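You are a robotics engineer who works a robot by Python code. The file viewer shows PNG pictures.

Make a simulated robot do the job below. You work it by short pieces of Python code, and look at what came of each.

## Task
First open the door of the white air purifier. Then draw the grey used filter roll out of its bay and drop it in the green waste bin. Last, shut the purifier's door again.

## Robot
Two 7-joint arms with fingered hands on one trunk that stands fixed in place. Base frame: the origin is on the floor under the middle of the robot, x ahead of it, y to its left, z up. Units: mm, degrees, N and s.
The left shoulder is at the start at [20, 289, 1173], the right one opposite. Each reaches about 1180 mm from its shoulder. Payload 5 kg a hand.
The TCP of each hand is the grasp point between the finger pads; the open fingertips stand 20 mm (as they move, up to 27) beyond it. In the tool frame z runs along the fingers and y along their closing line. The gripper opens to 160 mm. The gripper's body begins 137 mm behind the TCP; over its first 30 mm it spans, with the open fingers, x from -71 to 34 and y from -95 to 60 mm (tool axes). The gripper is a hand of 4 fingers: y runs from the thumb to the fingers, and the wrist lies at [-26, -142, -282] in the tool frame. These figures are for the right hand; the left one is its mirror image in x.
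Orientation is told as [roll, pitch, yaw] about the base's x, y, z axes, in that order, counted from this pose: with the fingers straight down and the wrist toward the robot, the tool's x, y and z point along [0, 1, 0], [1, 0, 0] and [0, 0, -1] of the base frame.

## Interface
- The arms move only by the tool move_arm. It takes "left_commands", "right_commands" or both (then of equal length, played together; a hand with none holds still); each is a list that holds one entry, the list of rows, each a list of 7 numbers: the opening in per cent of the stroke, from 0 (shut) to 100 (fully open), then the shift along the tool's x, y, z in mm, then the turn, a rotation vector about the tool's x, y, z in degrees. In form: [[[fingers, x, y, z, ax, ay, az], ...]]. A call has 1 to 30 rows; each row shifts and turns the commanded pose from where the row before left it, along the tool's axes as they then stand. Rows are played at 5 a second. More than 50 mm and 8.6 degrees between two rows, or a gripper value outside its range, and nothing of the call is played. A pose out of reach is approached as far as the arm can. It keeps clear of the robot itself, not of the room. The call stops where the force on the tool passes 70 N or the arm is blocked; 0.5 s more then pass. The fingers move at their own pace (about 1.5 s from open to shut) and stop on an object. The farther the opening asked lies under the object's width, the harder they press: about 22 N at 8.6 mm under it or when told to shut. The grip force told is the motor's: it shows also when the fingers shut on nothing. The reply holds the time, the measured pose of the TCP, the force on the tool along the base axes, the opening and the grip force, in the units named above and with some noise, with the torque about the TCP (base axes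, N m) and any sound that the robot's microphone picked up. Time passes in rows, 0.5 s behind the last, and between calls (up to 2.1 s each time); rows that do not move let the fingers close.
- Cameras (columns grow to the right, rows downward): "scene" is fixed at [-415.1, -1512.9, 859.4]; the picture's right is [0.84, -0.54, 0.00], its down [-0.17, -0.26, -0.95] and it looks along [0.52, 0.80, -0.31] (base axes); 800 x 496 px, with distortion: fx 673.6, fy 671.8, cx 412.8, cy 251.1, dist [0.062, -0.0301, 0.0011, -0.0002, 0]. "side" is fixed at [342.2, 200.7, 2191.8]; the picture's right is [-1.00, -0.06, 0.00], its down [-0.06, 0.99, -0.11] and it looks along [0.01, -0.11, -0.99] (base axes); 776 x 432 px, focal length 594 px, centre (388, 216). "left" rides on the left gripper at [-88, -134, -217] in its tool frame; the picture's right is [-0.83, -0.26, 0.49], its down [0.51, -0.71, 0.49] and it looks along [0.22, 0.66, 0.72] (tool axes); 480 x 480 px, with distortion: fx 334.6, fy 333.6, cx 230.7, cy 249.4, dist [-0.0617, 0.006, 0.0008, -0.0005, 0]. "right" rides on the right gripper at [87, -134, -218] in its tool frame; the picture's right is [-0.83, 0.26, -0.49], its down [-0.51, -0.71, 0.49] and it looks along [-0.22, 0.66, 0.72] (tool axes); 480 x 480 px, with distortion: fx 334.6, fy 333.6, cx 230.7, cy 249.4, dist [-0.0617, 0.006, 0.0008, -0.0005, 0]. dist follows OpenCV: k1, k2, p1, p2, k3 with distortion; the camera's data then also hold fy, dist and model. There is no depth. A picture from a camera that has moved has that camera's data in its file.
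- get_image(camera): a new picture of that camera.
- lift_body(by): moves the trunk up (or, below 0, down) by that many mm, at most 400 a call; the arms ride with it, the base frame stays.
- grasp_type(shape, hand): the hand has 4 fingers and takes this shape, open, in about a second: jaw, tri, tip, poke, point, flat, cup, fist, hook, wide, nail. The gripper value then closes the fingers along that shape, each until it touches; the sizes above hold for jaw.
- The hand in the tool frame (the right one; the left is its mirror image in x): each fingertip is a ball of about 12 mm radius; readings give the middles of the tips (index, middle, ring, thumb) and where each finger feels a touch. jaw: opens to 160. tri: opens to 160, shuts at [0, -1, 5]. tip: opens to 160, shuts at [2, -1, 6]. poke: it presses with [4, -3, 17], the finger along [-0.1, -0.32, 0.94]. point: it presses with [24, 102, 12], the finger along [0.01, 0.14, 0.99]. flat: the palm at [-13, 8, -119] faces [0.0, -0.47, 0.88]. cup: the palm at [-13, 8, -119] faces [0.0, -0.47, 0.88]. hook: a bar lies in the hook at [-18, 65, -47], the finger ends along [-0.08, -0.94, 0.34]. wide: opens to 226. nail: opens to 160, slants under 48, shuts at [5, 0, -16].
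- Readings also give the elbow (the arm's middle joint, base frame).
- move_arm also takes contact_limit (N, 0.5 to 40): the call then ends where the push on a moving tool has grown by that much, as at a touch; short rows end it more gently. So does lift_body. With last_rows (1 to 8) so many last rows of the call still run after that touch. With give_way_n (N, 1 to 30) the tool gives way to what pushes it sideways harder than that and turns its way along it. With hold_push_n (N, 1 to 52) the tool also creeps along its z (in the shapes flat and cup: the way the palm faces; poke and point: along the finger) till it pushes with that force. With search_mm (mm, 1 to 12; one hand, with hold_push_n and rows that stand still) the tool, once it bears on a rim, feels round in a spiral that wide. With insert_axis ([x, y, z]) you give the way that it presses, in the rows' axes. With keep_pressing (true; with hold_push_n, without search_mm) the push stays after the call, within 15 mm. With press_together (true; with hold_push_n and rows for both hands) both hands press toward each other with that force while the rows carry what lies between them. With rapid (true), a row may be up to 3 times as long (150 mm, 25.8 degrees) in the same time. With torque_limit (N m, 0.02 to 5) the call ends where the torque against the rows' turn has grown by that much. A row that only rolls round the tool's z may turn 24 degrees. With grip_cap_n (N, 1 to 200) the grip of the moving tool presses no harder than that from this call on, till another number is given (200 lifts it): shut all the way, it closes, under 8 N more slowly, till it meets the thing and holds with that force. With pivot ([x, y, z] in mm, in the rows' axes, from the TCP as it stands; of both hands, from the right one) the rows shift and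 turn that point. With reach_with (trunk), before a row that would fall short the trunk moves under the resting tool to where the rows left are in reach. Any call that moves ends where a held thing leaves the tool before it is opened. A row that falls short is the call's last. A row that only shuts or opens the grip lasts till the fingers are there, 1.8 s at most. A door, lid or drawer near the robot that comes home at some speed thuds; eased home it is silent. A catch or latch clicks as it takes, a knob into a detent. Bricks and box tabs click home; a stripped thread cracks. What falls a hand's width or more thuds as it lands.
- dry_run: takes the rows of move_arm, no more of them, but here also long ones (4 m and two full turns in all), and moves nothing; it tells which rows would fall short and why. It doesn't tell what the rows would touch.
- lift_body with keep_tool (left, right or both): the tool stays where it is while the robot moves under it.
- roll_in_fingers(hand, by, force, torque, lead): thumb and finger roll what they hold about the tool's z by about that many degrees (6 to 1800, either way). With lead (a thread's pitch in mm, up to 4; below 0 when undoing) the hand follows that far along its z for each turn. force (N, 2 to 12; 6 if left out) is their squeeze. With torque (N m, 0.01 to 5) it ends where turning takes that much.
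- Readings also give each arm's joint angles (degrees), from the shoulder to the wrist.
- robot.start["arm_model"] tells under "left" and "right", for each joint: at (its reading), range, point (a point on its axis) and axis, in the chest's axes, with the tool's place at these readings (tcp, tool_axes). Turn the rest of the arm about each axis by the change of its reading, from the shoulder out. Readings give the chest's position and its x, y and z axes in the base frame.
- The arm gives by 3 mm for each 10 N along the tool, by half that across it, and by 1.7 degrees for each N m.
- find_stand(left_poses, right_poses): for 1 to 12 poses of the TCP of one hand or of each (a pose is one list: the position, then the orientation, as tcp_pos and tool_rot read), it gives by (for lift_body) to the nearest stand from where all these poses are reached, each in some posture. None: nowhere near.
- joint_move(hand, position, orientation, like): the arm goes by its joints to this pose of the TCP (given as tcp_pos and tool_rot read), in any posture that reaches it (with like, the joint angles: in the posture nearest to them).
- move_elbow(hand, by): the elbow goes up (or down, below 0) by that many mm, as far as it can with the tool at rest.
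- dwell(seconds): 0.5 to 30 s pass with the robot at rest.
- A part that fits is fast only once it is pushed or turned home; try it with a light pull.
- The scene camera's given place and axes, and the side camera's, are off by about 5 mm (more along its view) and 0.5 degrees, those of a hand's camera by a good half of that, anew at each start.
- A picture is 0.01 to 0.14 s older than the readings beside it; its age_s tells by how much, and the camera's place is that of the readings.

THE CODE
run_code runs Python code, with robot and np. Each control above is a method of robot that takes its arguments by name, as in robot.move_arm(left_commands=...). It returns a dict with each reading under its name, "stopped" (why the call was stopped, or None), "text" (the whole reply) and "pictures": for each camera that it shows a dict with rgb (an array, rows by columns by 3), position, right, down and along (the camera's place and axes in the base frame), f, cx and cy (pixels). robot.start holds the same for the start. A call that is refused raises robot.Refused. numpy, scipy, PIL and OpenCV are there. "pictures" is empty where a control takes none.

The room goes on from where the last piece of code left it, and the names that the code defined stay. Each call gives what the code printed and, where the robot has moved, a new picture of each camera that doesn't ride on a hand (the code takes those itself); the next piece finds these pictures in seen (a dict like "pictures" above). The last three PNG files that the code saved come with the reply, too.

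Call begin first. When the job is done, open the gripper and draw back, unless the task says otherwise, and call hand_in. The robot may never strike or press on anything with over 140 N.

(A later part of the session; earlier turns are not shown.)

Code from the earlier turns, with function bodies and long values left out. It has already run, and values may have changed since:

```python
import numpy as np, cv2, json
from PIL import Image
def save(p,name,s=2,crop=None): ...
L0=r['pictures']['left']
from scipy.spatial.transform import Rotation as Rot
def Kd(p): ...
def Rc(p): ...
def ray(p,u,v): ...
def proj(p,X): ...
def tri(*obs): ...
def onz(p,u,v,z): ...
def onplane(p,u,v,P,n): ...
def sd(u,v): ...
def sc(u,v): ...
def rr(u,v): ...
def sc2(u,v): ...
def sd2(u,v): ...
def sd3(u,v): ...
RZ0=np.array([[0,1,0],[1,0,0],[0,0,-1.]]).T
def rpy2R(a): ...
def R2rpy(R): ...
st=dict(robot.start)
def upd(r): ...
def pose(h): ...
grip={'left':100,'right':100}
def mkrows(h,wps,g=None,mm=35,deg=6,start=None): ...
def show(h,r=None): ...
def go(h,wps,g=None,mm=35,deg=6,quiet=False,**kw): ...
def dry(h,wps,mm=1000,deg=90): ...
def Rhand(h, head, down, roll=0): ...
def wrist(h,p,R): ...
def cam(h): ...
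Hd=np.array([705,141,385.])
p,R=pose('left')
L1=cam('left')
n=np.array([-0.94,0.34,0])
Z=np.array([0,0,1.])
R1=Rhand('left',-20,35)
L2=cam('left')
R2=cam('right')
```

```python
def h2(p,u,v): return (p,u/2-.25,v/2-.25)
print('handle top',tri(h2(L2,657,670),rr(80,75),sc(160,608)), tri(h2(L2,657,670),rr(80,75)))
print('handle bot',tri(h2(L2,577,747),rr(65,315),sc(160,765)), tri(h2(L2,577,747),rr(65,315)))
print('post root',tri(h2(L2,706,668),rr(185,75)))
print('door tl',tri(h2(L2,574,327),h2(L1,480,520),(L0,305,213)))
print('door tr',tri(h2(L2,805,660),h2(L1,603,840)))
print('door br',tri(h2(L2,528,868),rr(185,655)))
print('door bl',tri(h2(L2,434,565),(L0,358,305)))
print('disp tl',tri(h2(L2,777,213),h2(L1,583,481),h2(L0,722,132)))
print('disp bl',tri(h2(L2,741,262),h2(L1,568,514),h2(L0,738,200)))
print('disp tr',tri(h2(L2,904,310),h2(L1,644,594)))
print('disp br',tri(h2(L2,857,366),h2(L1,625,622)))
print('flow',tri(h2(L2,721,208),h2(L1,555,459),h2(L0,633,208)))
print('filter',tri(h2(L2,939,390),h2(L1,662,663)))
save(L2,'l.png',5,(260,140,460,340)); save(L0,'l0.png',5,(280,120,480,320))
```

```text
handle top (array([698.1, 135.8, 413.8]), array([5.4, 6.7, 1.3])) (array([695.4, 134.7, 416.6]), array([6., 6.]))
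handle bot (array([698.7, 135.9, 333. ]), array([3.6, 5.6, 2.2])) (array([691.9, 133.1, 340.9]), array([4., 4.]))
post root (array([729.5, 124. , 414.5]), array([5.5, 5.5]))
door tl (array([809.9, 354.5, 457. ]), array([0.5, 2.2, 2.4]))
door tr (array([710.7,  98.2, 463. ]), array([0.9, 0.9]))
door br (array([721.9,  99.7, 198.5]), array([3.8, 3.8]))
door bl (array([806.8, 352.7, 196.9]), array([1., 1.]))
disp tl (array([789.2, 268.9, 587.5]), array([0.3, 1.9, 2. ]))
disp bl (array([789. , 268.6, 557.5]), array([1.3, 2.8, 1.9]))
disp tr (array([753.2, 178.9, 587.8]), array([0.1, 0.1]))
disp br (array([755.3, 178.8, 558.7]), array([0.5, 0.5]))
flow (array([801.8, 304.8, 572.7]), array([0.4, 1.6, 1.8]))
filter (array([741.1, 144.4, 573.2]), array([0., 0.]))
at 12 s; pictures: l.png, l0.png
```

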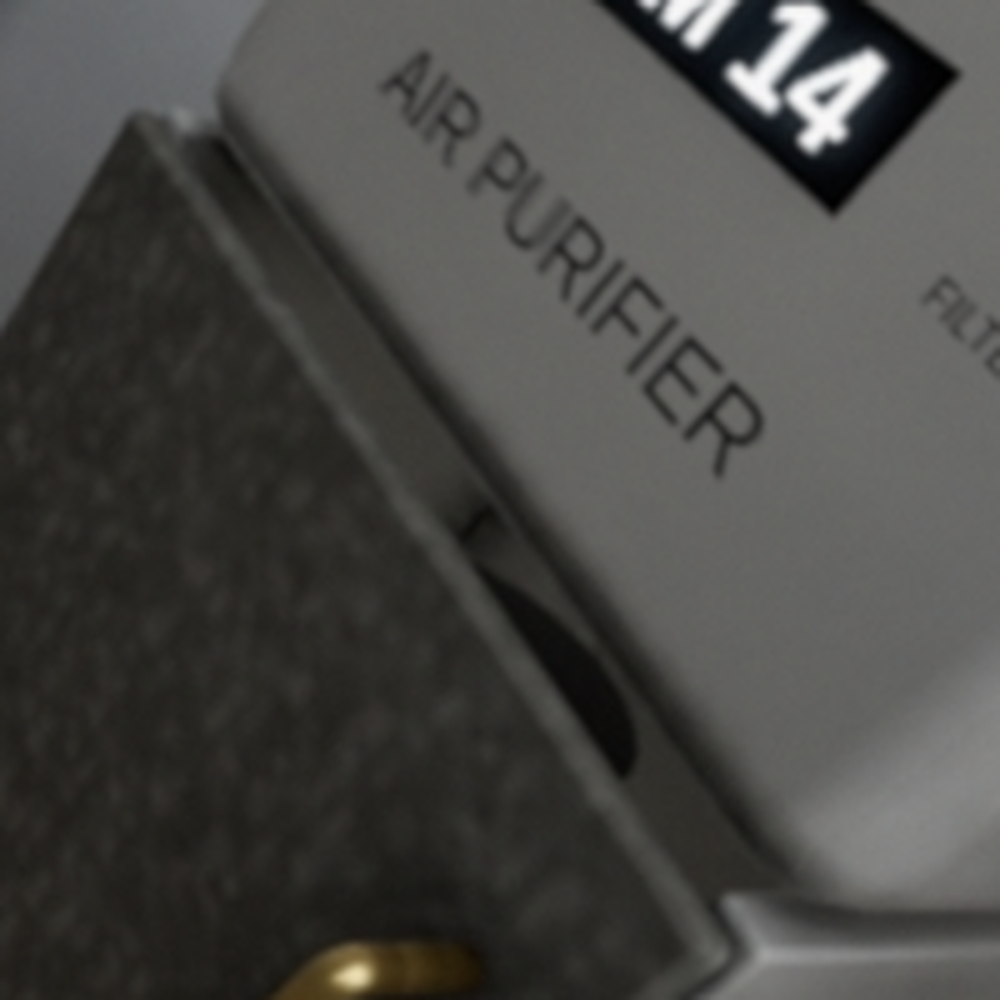

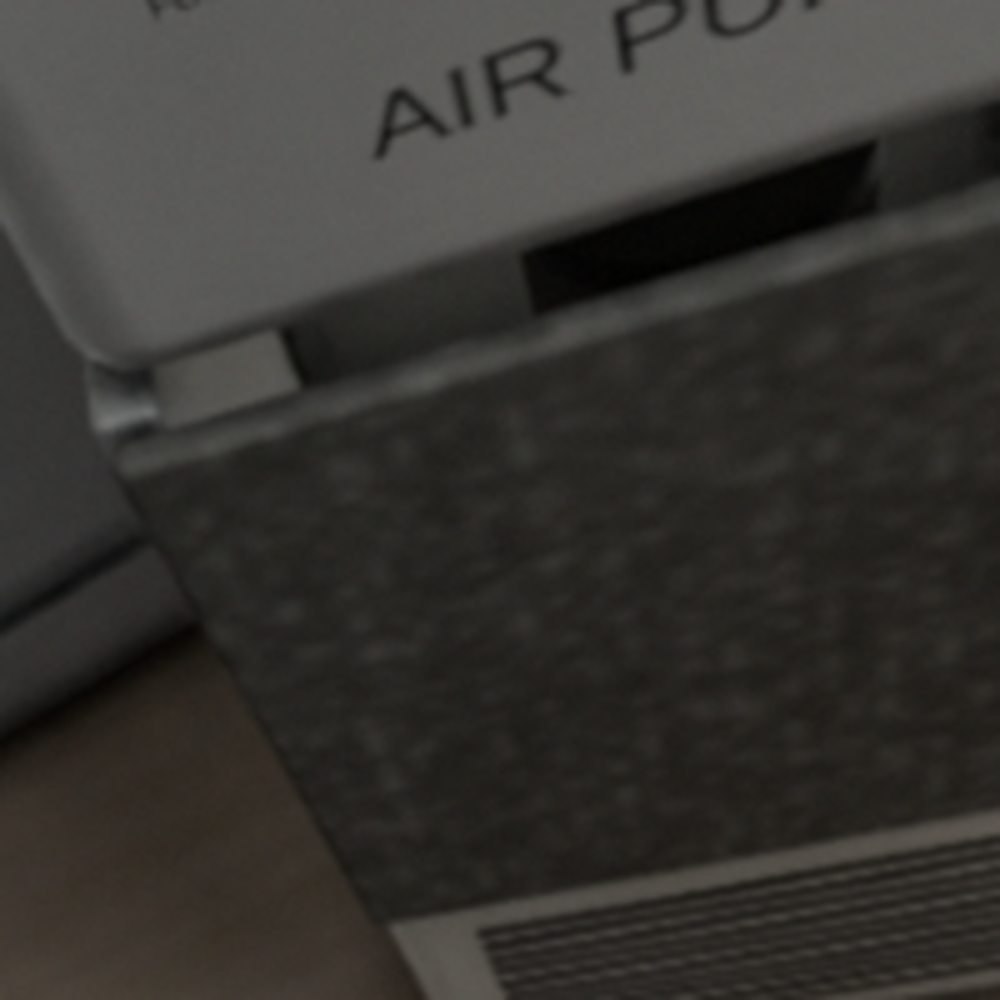

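```python
a=np.radians(-21.0); n=-np.array([np.cos(a),np.sin(a),0]); t=np.array([-np.sin(a),np.cos(a),0])
Hd=np.array([697,136,378.])
r=upd(robot.grasp_type(shape='tri',hand='left'));show('left',r)
R1=Rhand('left',-12,30)
p,R=pose('left')
go('left',[(p,R)],g=40)
go('left',[(Hd+n*50+Z*5,R1)],g=40,mm=20,deg=3)
print(st['left_fingertips'])
L3=cam('left');save(L3,'l.png')
print(proj(L3,[[697,136,414],[697,136,333]])*2)
```

```text
left t 12.8 p [590.2, 181.5, 424.1] rot [-54.8, 0.2, 69.8] F [0.1, -0.1, 1.3] M [0.01, 0.01, 0.01] w 150.8 gf 0.0 elb [409.6, 258.0, 949.5] q [64.2, -2.4, 17.6, 83.5, 22.1, 87.6, 58.2] stop None
left t 14.9 p [590.3, 181.5, 424.1] rot [-54.9, 0.2, 69.8] F [0.1, 0.6, -0.1] M [0.01, 0.03, 0.02] w 62.5 gf 0.1 elb [409.6, 258.0, 949.5] q [64.1, -2.4, 17.6, 83.5, 22.1, 87.6, 58.2] stop None
    ["left joints allow a turn about the tool's z of: [150.0, -360.0]"]
left t 16.3 p [651.0, 153.6, 382.4] rot [-60.1, -0.2, 78.2] F [-0.8, 0.1, -0.3] M [-0.05, -0.01, -0.02] w 62.6 gf 0.0 elb [357.3, 222.9, 885.8] q [54.0, -7.1, 22.0, 57.6, 27.5, 81.9, 53.3] stop None
    ["left joints allow a turn about the tool's z of: [170.0, -290.0]"]
[[-15.3, 44.2, 7.3], [14.8, 43.5, 6.2], [44.3, -11.3, -86.8], [0.5, -45.2, 5.2]]
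[[605.5 620.1]
 [501.  721.7]]
at 16 s; pictures: scene, side, l.png
```

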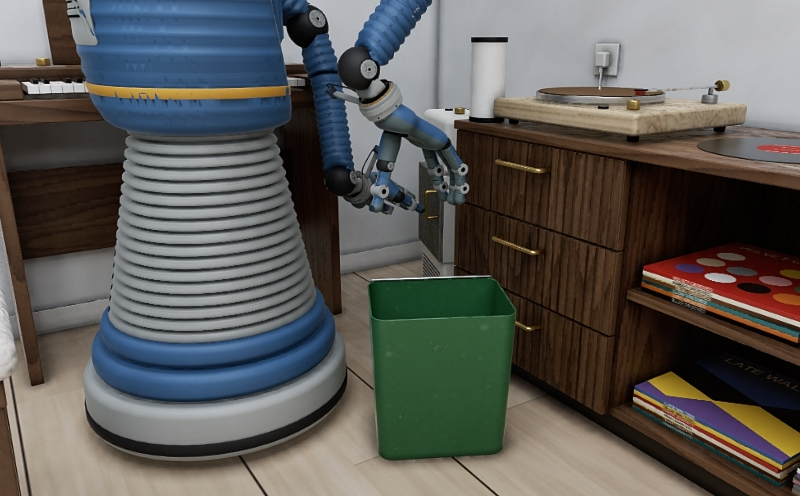

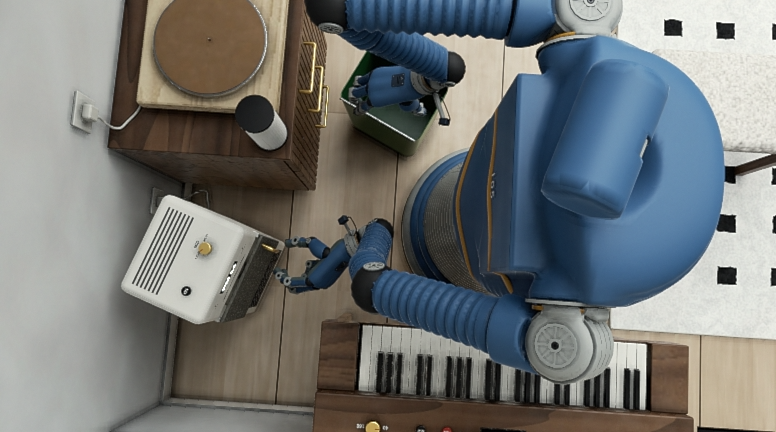

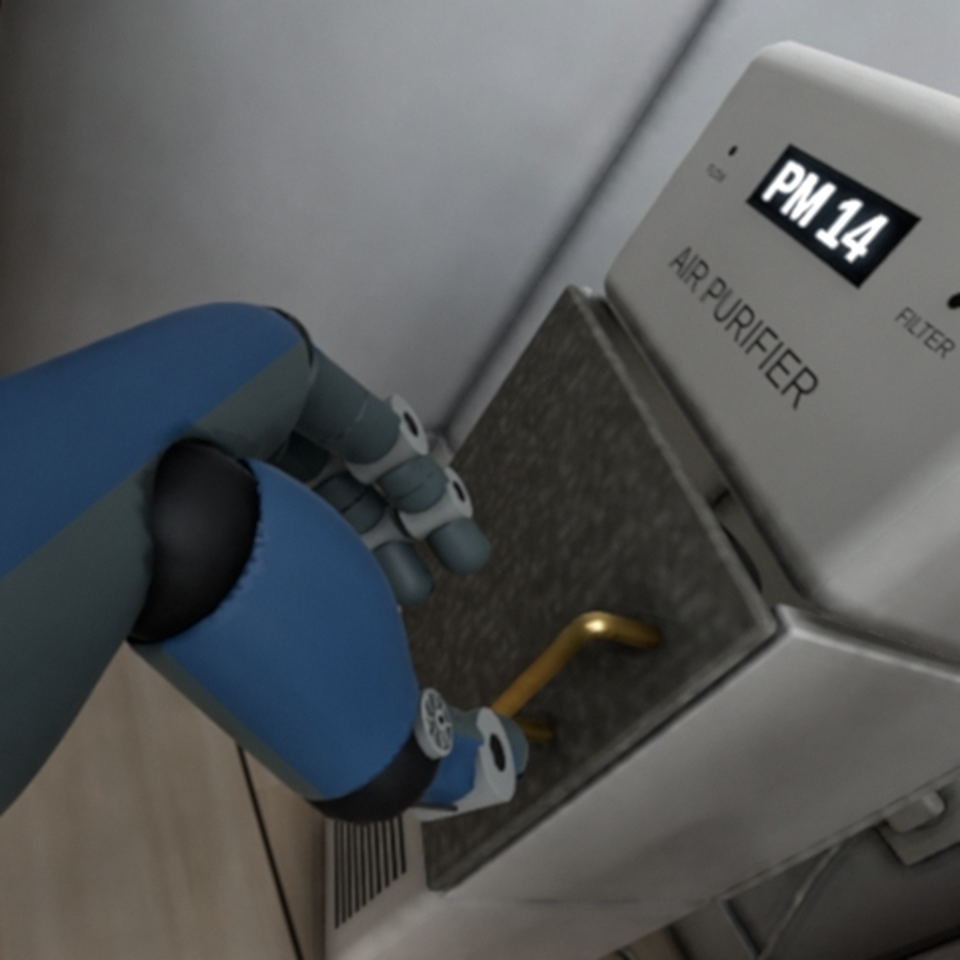

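```python
def tips(h):
    p,R=pose(h); return np.array(st[h+'_fingertips'])@R.T+p
print(tips('left'));print(proj(L3,tips('left'))*2+.5)
print('handle top',tri(h2(L2,657,668),h2(L3,590,626)),tri(h2(L2,657,668),h2(L3,590,626),sc(160,608)))
print('post root',tri(h2(L2,706,668),h2(L3,654,638)))
print('post root low',tri(h2(L2,618,745),h2(L3,548,734)))
print('door tr',tri(h2(L2,805,660),h2(L1,603,840),h2(L3,770,627)))
def overlay(p,pts,name,s=2,crop=None,lines=()):
    im=np.ascontiguousarray(cv2.resize(p['rgb'],None,fx=s,fy=s,interpolation=cv2.INTER_CUBIC))
    for X in pts:
        u=(proj(p,X)[0]+.5)*s-.5; cv2.circle(im,(int(round(u[0])),int(round(u[1]))),3,(255,0,0),-1)
    for Ln in lines:
        u=(proj(p,Ln)+.5)*s-.5; cv2.polylines(im,[np.round(u).astype(np.int32)],False,(0,255,0),1)
    if crop: im=im[crop[1]*s:crop[3]*s,crop[0]*s:crop[2]*s]
    Image.fromarray(im).save(name)
overlay(L3,list(tips('left'))+[[697,136,414],[697,136,333]],'l.png',4,(150,200,400,450))
overlay(seen['side'],list(tips('left'))+[[697,136,414],[697,136,333]],'s.png',8,(230,210,350,320))
```

```text
[[673.7 194.  392.2]
 [657.9 196.6 366.6]
 [553.4 162.4 387.2]
 [645.9 108.5 379.2]]
[[472.  546.2]
 [414.8 579.1]
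 [210.2 641.6]
 [498.8 753.4]]
handle top (array([690.8, 136.2, 411.9]), array([1.2, 1.2])) (array([695.8, 136.8, 410.1]), array([0.5, 2.9, 3.3]))
post root (array([716.5, 123.8, 416.3]), array([0.6, 0.6]))
post root low (array([716.3, 123.4, 337.3]), array([0.1, 0.1]))
door tr (array([711.9,  98.2, 461.3]), array([1.3, 0.9, 0.8]))
at 16 s; pictures: l.png, s.png
```

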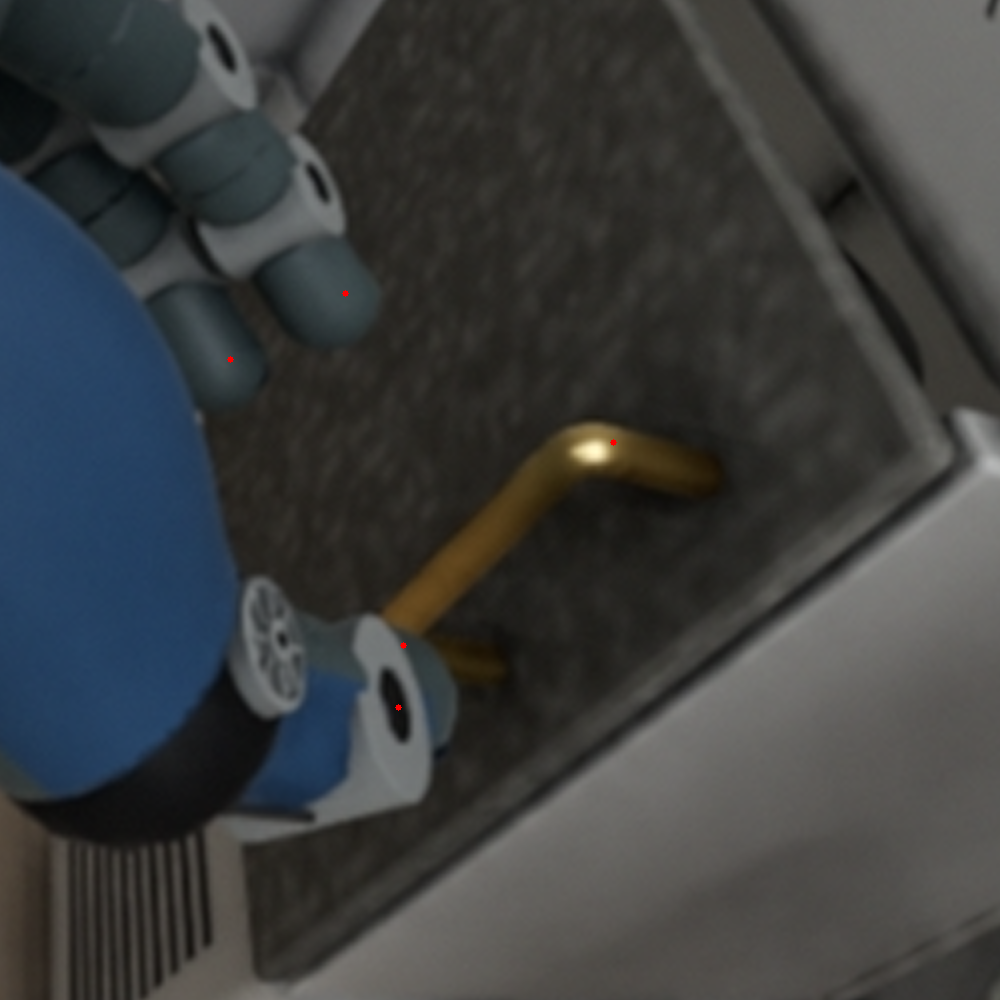

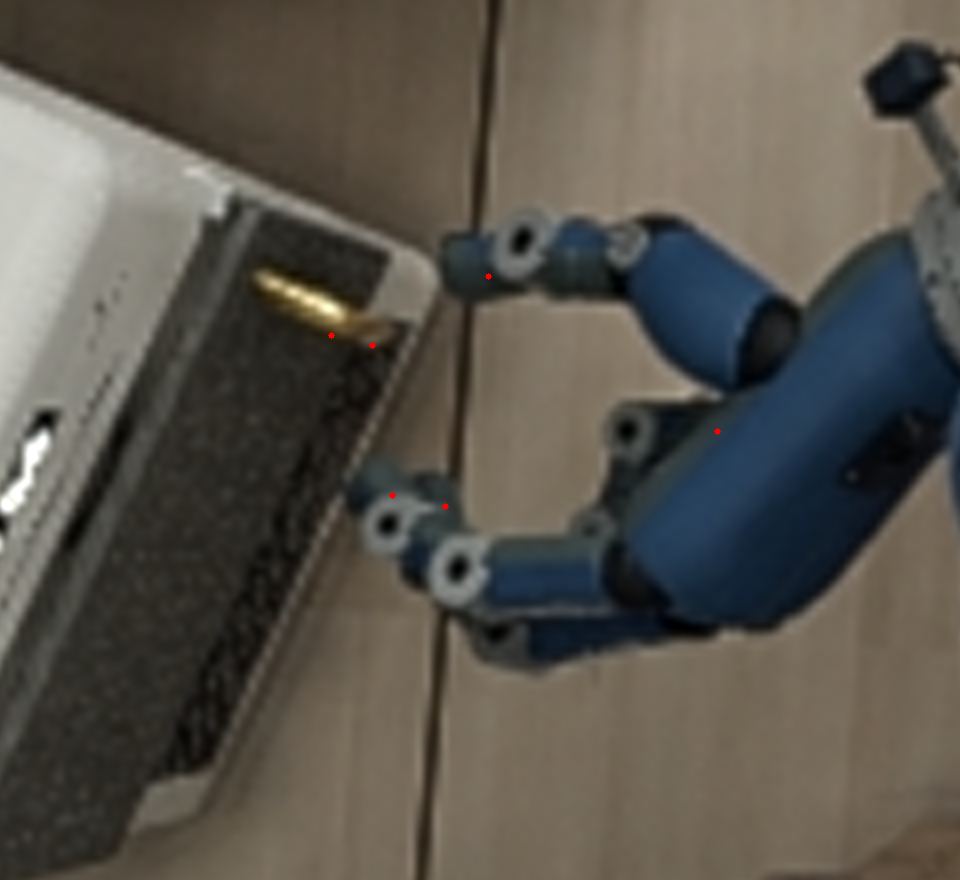

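```python
Hd=np.array([690.5,135,378.])
R1=Rhand('left',-14,26)
go('left',[(Hd+n*30,R1)],mm=10,deg=2)
go('left',[(Hd-n*3,R1)],mm=5,contact_limit=4)
print(tips('left'))
L4=cam('left');overlay(L4,list(tips('left'))+[[690.5,135,414],[690.5,135,335]],'l.png',4,(150,200,400,450))
```

```text
left t 17.4 p [664.0, 144.3, 379.0] rot [-64.0, 0.1, 75.9] F [0.7, -0.1, 0.4] M [0.0, 0.03, -0.03] w 62.6 gf 0.1 elb [342.3, 218.1, 868.8] q [51.0, -8.1, 20.2, 51.9, 24.1, 80.6, 55.5] stop None
    ["left joints allow a turn about the tool's z of: [50.0, -250.0]"]
left t 19.3 p [691.5, 136.6, 377.4] rot [-64.0, 0.1, 75.9] F [0.0, -0.2, 0.2] M [-0.02, -0.01, 0.01] w 62.6 gf 0.0 elb [334.9, 206.3, 864.4] q [49.7, -9.1, 20.6, 45.2, 24.7, 76.3, 52.6] stop None
    ["left joints allow a turn about the tool's z of: [30.0, -230.0]"]
[[715.1 176.3 387.9]
 [701.2 179.  361.3]
 [594.2 149.4 375.7]
 [684.8  91.7 374.7]]
at 19 s; pictures: scene, side, l.png
```

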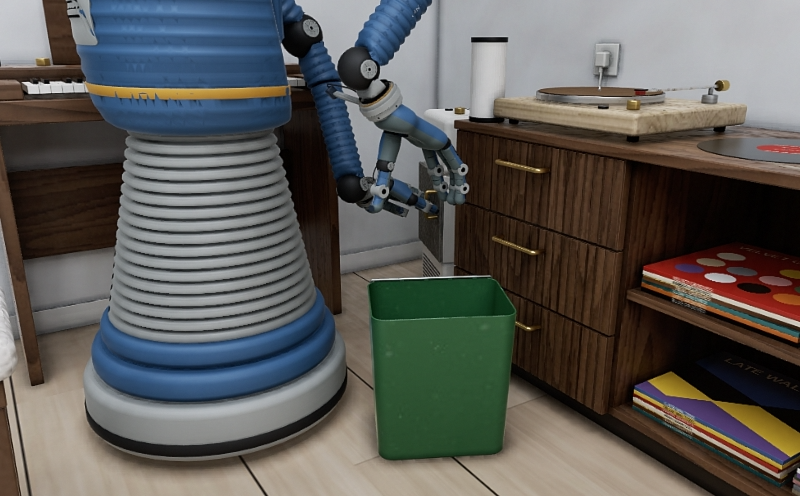

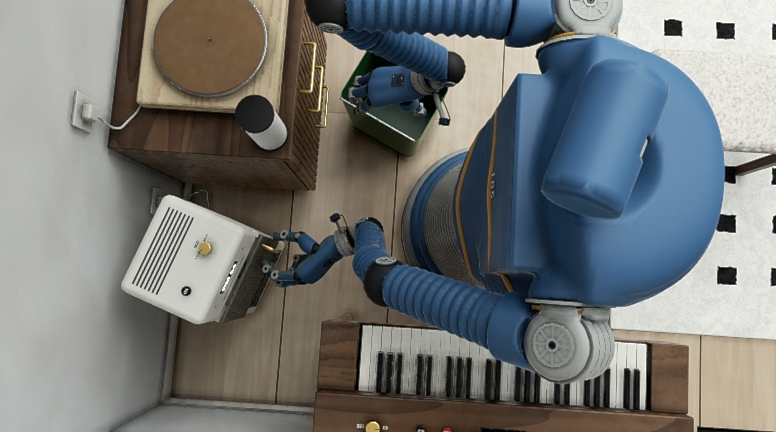

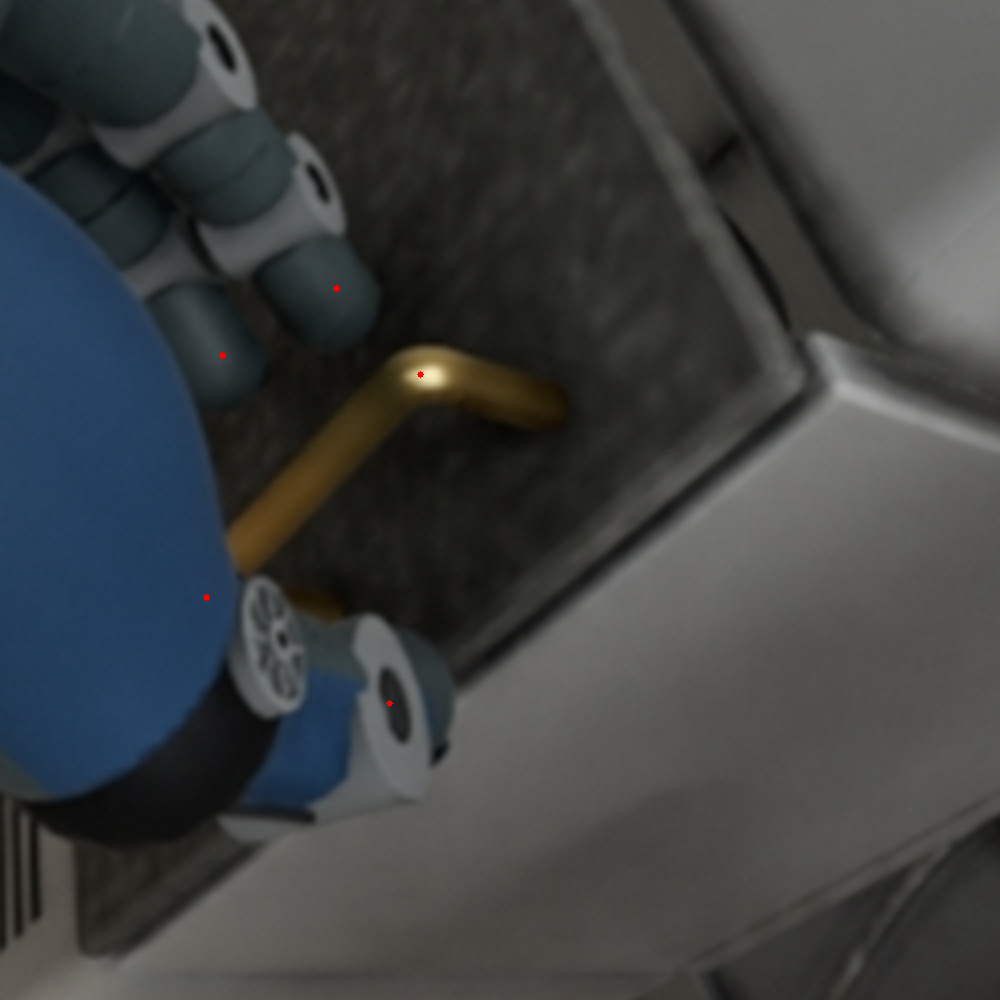

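```python
p,R=pose('left')
go('left',[(p-n*3.5,R)],mm=2,contact_limit=4)
def setgrip(h,g,nrows=3,**kw):
    grip[h]=g
    r=upd(robot.move_arm(**{h+'_commands':[[[g,0,0,0,0,0,0]]*nrows]},**kw));show(h,r);return r
setgrip('left',15)
r=setgrip('left',0)
print(r['text'])
print(tips('left'))
L4=cam('left');overlay(L4,list(tips('left')),'l.png',4,(150,200,400,450))
save(seen['side'],'s.png',8,(230,210,350,320))
```

```text
left t 20.1 p [695.6, 133.8, 376.7] rot [-64.0, 0.1, 76.0] F [0.1, -0.4, 1.1] M [0.05, 0.0, 0.0] w 62.6 gf 0.0 elb [334.4, 205.8, 861.7] q [49.4, -9.3, 20.7, 44.2, 24.8, 75.8, 52.2] stop None
    ["left joints allow a turn about the tool's z of: [30.0, -230.0]"]
left t 21.4 p [695.5, 134.0, 376.7] rot [-64.0, 0.1, 76.0] F [0.0, 0.7, 0.2] M [-0.01, 0.01, 0.01] w 23.6 gf 0.0 elb [333.7, 205.7, 864.0] q [49.4, -9.3, 20.7, 44.3, 24.8, 75.8, 52.2] stop None
    ["left joints allow a turn about the tool's z of: [30.0, -230.0]"]
left t 23.5 p [694.0, 132.4, 376.2] rot [-64.0, -0.1, 75.8] F [-2.1, -1.5, 0.1] M [0.16, -0.09, 0.05] w 4.5 gf 21.9 elb [330.9, 204.2, 859.5] q [49.1, -9.5, 20.7, 43.8, 24.9, 75.9, 51.9] stop None
    ['left_touch: [[-14.2, 1.1, 11.5], [17.5, 2.5, 0.6], -, [-0.2, -5.5, -4.9]]', "left joints allow a turn about the tool's z of: [30.0, -230.0]"]
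time_s: 23.5
left_tcp_pos: [694.0, 132.4, 376.2]
left_tool_rot: [-64.0, -0.1, 75.8]
left_wrist_force: [-2.1, -1.5, 0.1]
left_mean force: [-0.57, -0.88, -0.13]
left_moment: [0.16, -0.09, 0.05]
left_gripper_width: 4.5
left_finger_force: 21.9
left_shape: tri
left_fingertips: [[-12.8, 5.8, 2.6], [15.1, 11.2, 6.0], [45.3, -10.7, -99.0], [-0.2, -12.9, 3.1]]
left_touch: [[-14.2, 1.1, 11.5], [17.5, 2.5, 0.6], -, [-0.2, -5.5, -4.9]]
left_joint angles: [49.1, -9.5, 20.7, 43.8, 24.9, 75.9, 51.9]
left_elbow: [330.9, 204.2, 859.5]
right_tcp_pos: [366.5, -288.5, 518.7]
right_tool_rot: [0.0, 0.2, 0.0]
right_wrist_force: [-0.7, 0.8, -0.3]
right_mean force: [0.05, -0.16, 0.09]
right_moment: [-0.02, 0.0, 0.0]
right_gripper_width: 159.9
right_finger_force: 0.1
right_shape: jaw
right_fingertips: [[11.2, 90.7, 4.8], [-18.6, 91.9, 5.8], [-48.1, 93.0, 0.5], [0.2, -93.7, 3.2]]
right_joint angles: [89.8, 2.1, -2.9, 131.1, -3.6, 78.7, 0.8]
right_elbow: [467.8, -305.4, 1140.2]
left joints allow a turn about the tool's z of: [30.0, -230.0]
trunk travel left (down, up): [-175.0, 515.0]
chest position: [8.3, -1.2, 1172.0]
chest axes: [[1.0, -0.0001, -0.0064], [0.0001, 1.0, 0.0013], [0.0064, -0.0013, 1.0]]
[[703.1 136.1 386.6]
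 [695.6 143.6 360. ]
 [585.9 148.7 378.9]
 [693.6 119.2 375. ]]
at 24 s; pictures: scene, side, l.png, s.png
```

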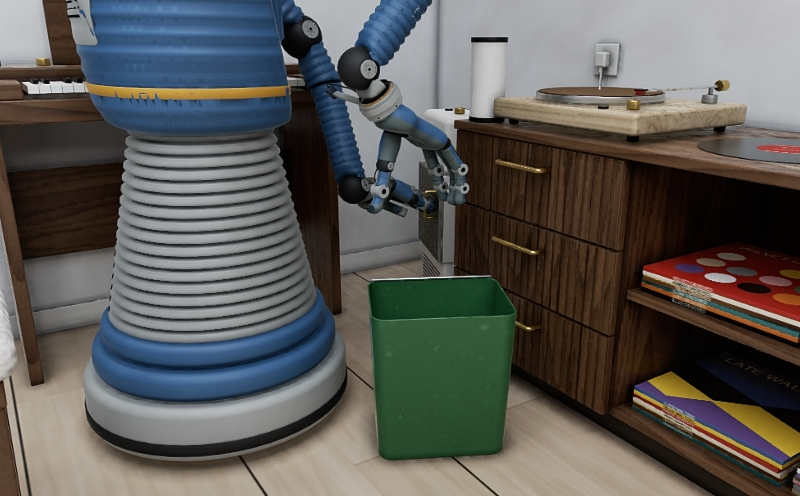

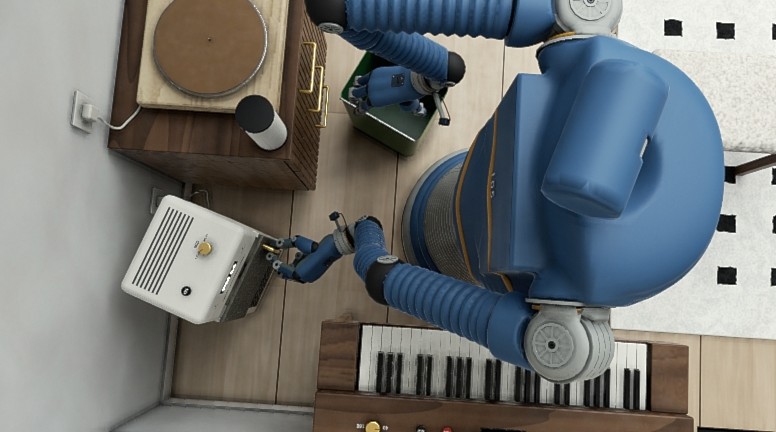

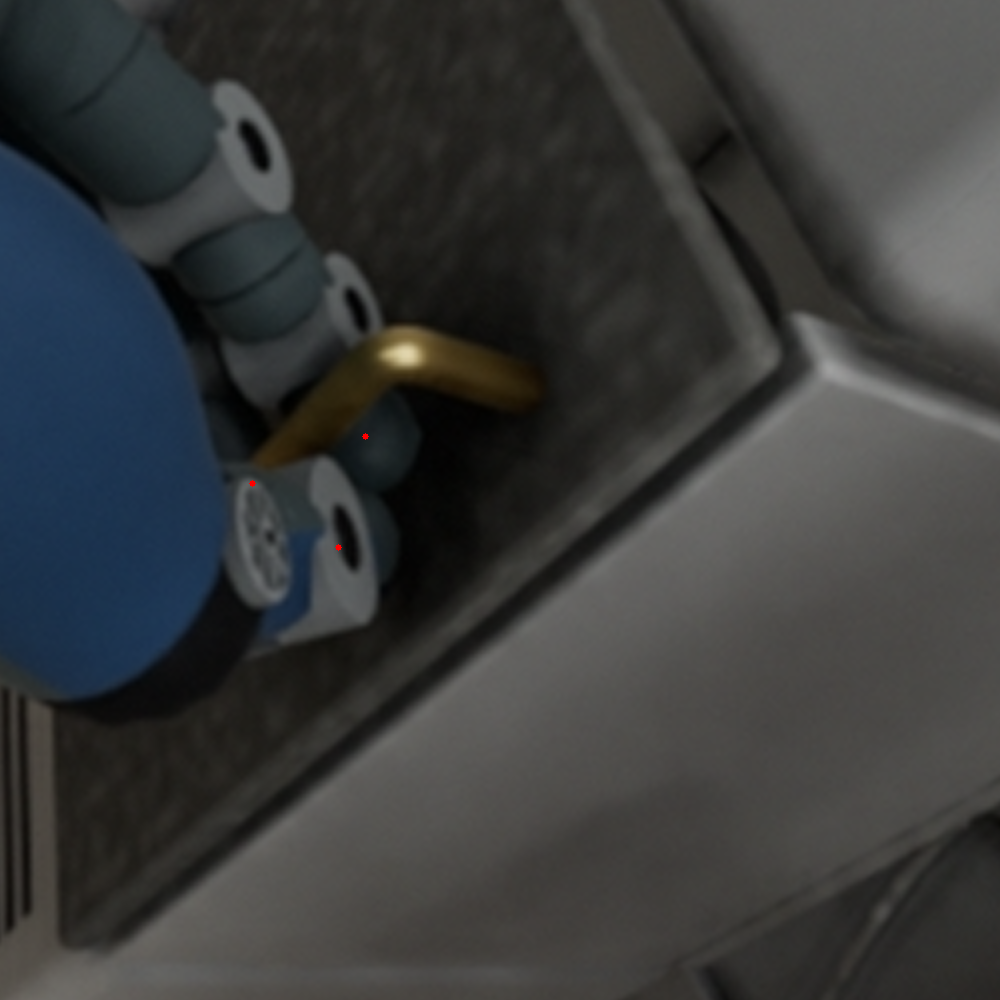

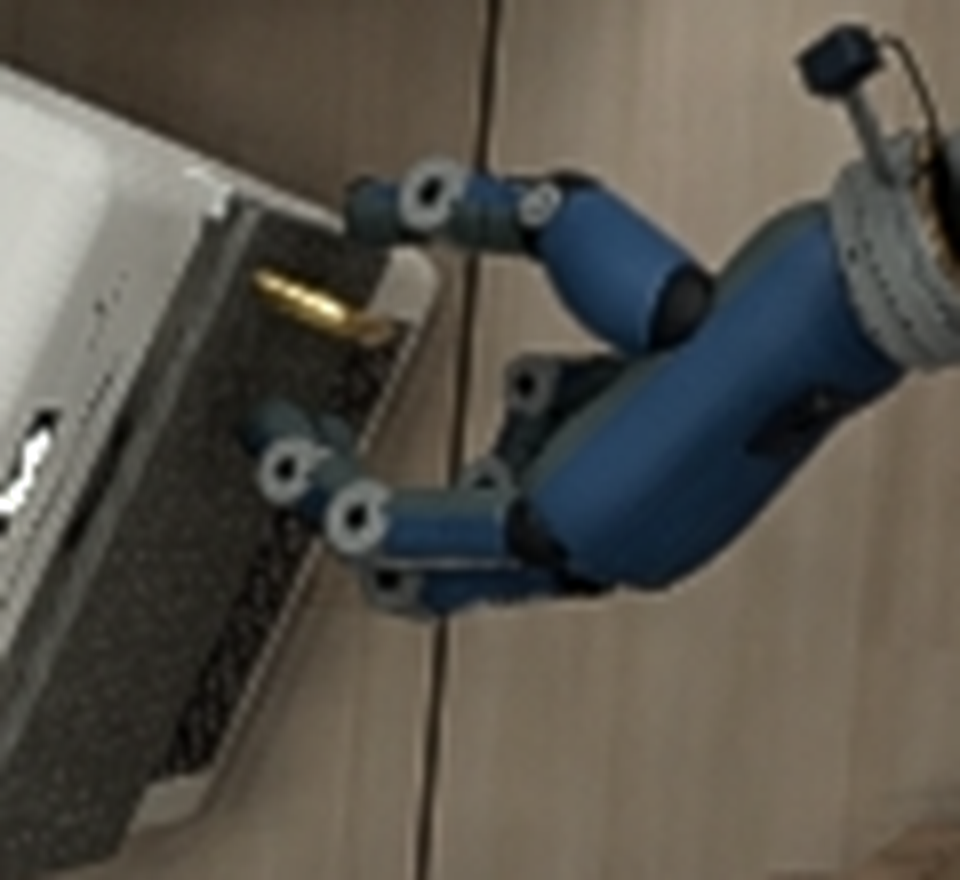

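```python
HG=np.array([815.,352,0])
def rotz(d): return Rot.from_euler('z',d,degrees=True).as_matrix()
def arc(P,th): # opening by th degrees
    return HG+rotz(-th)@(np.array(P)-HG)
PG,RG=pose('left')
for th in (1.5,3,5,8):
    r=go('left',[(arc(PG,th),RG)],mm=3,contact_limit=25)
    if r['stopped']: break
L5=cam('left');save(L5,'l.png')
```

```text
left t 24.7 p [689.4, 137.0, 376.3] rot [-63.9, -0.2, 75.8] F [-1.3, -3.3, -2.0] M [0.13, -0.06, 0.06] w 1.8 gf 22.2 elb [334.1, 206.6, 864.4] q [49.7, -9.0, 20.6, 45.8, 24.7, 76.9, 52.8] stop None
    ['left_touch: [[-15.5, 0.0, 9.1], [17.5, 3.0, 1.3], -, [0.2, -5.7, -4.1]]', "left joints allow a turn about the tool's z of: [30.0, -230.0]"]
left t 25.7 p [683.8, 139.4, 376.0] rot [-63.9, -0.2, 75.9] F [0.1, -1.3, 0.6] M [0.16, -0.16, -0.02] w 2.0 gf 22.5 elb [335.0, 207.0, 864.1] q [49.8, -8.8, 20.4, 46.9, 24.4, 77.7, 53.4] stop None
    ['left_touch: [-, [18.7, 3.1, 0.4], -, [-0.4, -4.8, -3.7]]', "left joints allow a turn about the tool's z of: [40.0, -230.0]"]
left t 27.0 p [675.9, 144.1, 376.3] rot [-64.0, -0.1, 75.7] F [0.4, 1.7, -4.0] M [0.13, -0.18, -0.07] w 1.5 gf 22.7 elb [337.3, 211.9, 866.2] q [50.2, -8.3, 20.2, 48.8, 24.1, 78.8, 54.4] stop None
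    ['left_touch: [-, [16.9, 2.9, 0.7], -, [-1.6, -5.5, -4.1]]', "left joints allow a turn about the tool's z of: [50.0, -240.0]"]
left t 28.6 p [663.7, 151.3, 378.0] rot [-64.3, -0.2, 75.9] F [2.8, 2.9, -4.3] M [0.13, -0.21, -0.07] w 1.5 gf 21.9 elb [342.3, 219.0, 865.5] q [50.6, -7.6, 19.9, 51.3, 23.6, 80.5, 55.8] stop None
    ['left_touch: [-, [16.7, 3.0, -0.5], -, [-1.8, -5.1, -3.2]]', "left joints allow a turn about the tool's z of: [50.0, -250.0]"]
at 29 s; pictures: scene, side, l.png
```

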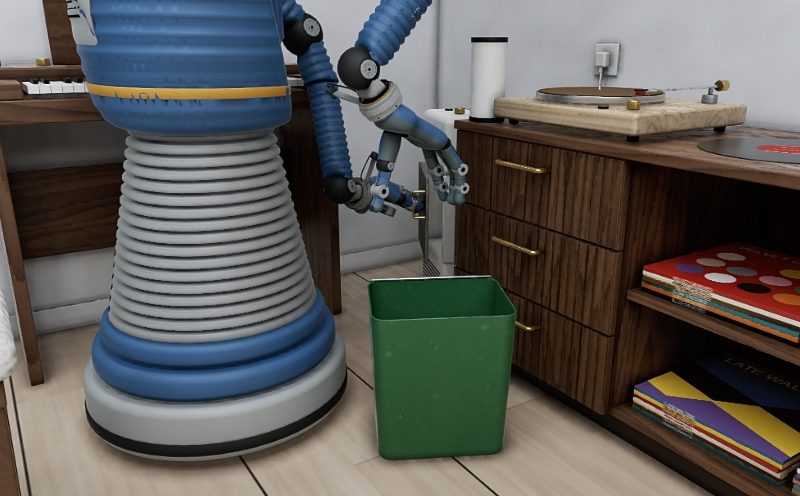

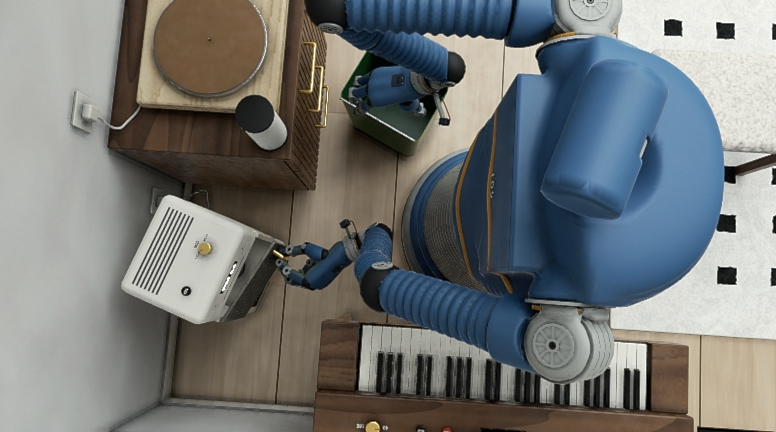

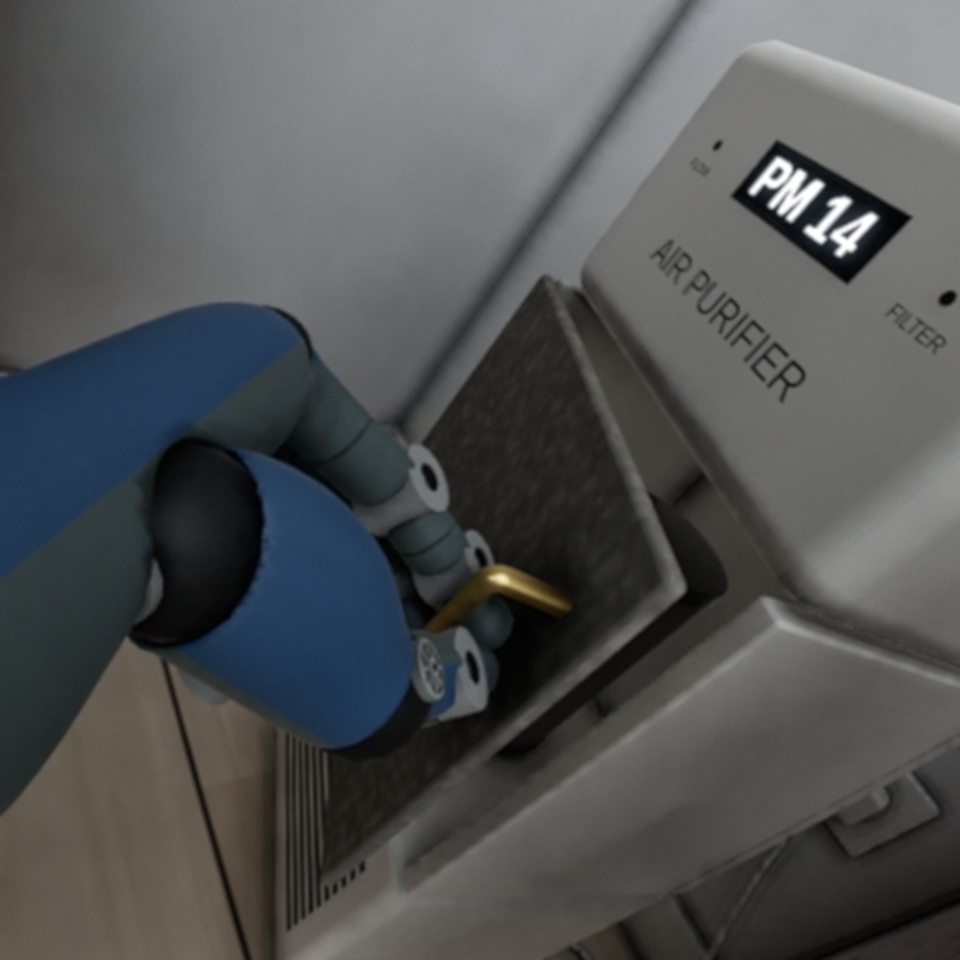

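```python
dr=0.8
for th in (12,16,20,24,28):
    P=arc(PG,th); u=HG-P; u[2]=0; u/=np.linalg.norm(u)
    r=go('left',[(P+u*dr-Z*0.5,RG)],mm=4,contact_limit=15)
    if r['stopped']: break
    fr=np.array(st['left_wrist_force'])@u; dr+=0.2*fr; print(th,fr,dr)
L5=cam('left');save(L5,'l.png')
```

```text
left t 30.1 p [650.6, 161.5, 377.4] rot [-64.0, -0.1, 75.5] F [-0.2, -1.8, 2.7] M [0.16, -0.12, -0.21] w 1.5 gf 21.7 elb [345.2, 225.9, 870.1] q [51.2, -6.6, 19.5, 54.5, 22.9, 82.0, 57.4] stop None
    ['left_touch: [-, [16.8, 1.7, 1.1], -, [-2.0, -9.2, 5.5]]', "left joints allow a turn about the tool's z of: [70.0, -260.0]"]
12 -1.4922936244976504 0.50154127510047
left t 31.6 p [638.3, 173.0, 376.6] rot [-64.0, 0.0, 75.5] F [-2.4, -3.7, 9.2] M [0.14, -0.13, -0.21] w 1.4 gf 22.5 elb [348.1, 232.6, 868.7] q [51.5, -5.6, 19.1, 57.1, 22.2, 83.5, 59.0] stop None
    ['left_touch: [-, [17.7, 3.5, -0.4], -, [-3.4, -9.4, 6.6]]', "left joints allow a turn about the tool's z of: [190.0, -260.0]"]
16 -4.315666361235289 -0.36159199714658785
left t 33.2 p [625.5, 187.1, 375.8] rot [-64.2, 0.0, 75.9] F [-3.1, -4.1, 12.3] M [0.17, -0.09, -0.26] w 1.9 gf 21.8 elb [349.0, 243.0, 872.4] q [51.6, -4.6, 18.8, 59.3, 21.8, 85.0, 60.6] stop None
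    ['left_touch: [-, [19.4, 3.4, 0.8], -, [-1.0, -10.0, 6.1]]', "left joints allow a turn about the tool's z of: [190.0, -260.0]"]
20 -5.032112359120779 -1.3680144689707436
left t 34.7 p [614.7, 200.7, 376.3] rot [-63.8, -0.1, 76.1] F [-3.2, -4.4, 9.4] M [0.2, -0.15, -0.2] w 1.7 gf 21.8 elb [347.7, 249.2, 875.6] q [52.1, -3.6, 18.4, 61.9, 21.4, 86.1, 61.8] stop None
    ['left_touch: [-, [17.8, 4.0, 1.2], -, [-1.5, -10.2, 6.7]]', "left joints allow a turn about the tool's z of: [180.0, -260.0]"]
24 -5.207626617422443 -2.4095397924552326
left t 36.1 p [604.5, 214.1, 376.0] rot [-64.1, -0.1, 75.8] F [-0.9, -1.8, 9.5] M [0.18, -0.16, -0.17] w 1.2 gf 21.6 elb [350.7, 259.1, 876.3] q [52.0, -2.6, 17.7, 63.4, 20.5, 87.1, 63.2] stop None
    ['left_touch: [-, [17.9, 3.8, 0.9], -, [-2.2, -9.5, 6.1]]', "left joints allow a turn about the tool's z of: [180.0, -260.0]"]
28 -1.7377308773986115 -2.757085967934955
at 36 s; pictures: scene, side, l.png
```

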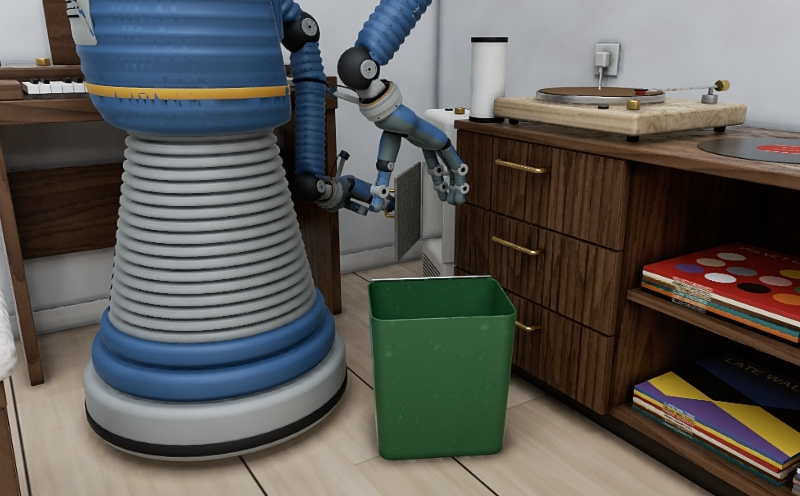

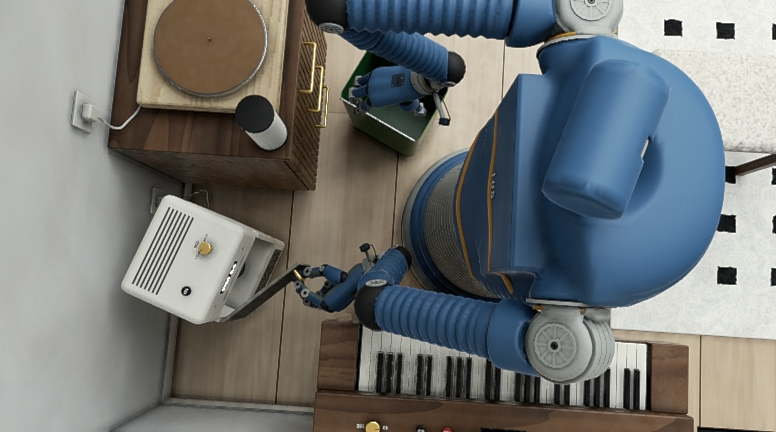

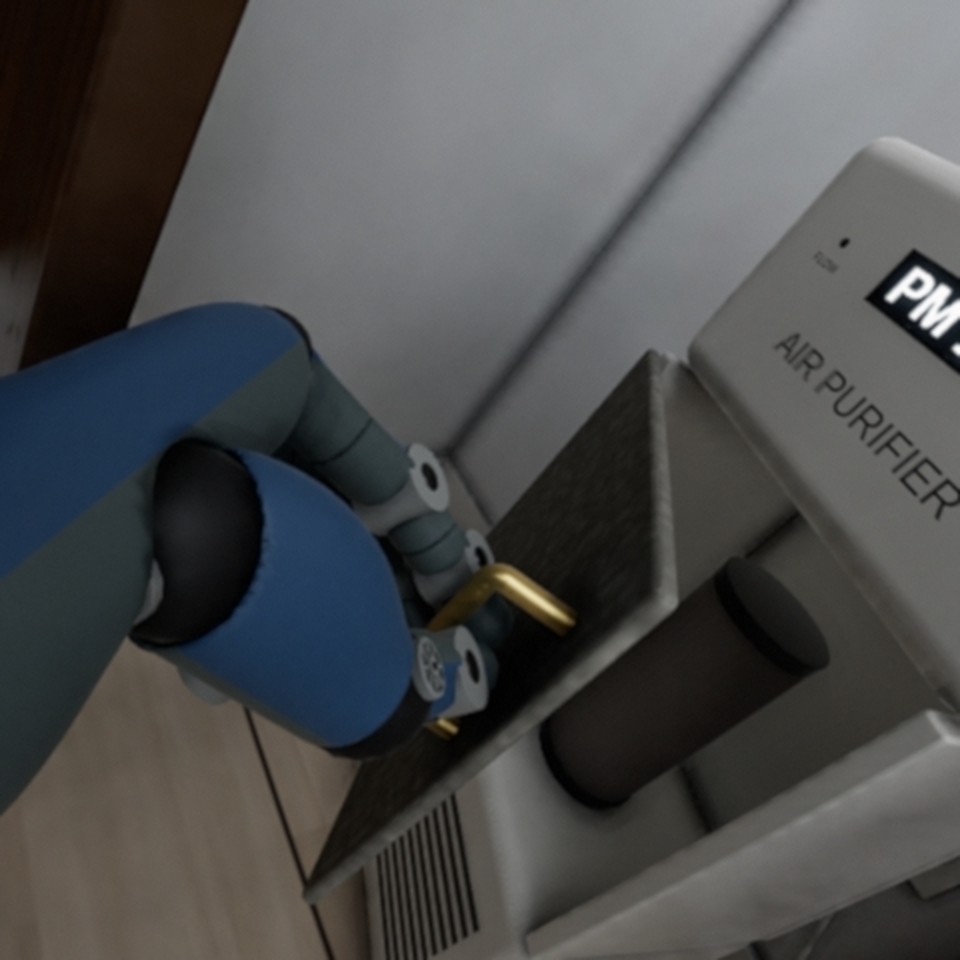

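```python
setgrip('left',20,nrows=4)
p,R=pose('left')
zh=np.array([np.cos(np.radians(-22)),np.sin(np.radians(-22)),0])
go('left',[(p-zh*35+Z*5,R)],mm=5,contact_limit=6)
L6=cam('left');save(L6,'l.png')
```

```text
left t 38.8 p [604.5, 214.3, 376.4] rot [-64.1, -0.4, 75.5] F [-0.1, -0.2, -0.2] M [-0.05, 0.02, 0.01] w 34.9 gf 0.2 elb [350.7, 259.1, 876.3] q [52.0, -2.7, 17.5, 63.5, 20.4, 87.3, 63.1] stop None
    ["left joints allow a turn about the tool's z of: [180.0, -260.0]"]
left t 41.0 p [571.3, 227.6, 375.9] rot [-63.9, 0.1, 76.0] F [0.5, 0.1, -1.3] M [0.0, -0.04, 0.04] w 34.9 gf 0.1 elb [349.9, 265.8, 868.9] q [51.8, -1.4, 17.2, 68.1, 19.8, 90.8, 65.7] stop None
    ["left joints allow a turn about the tool's z of: [170.0, -270.0]"]
at 41 s; pictures: scene, side, l.png
```

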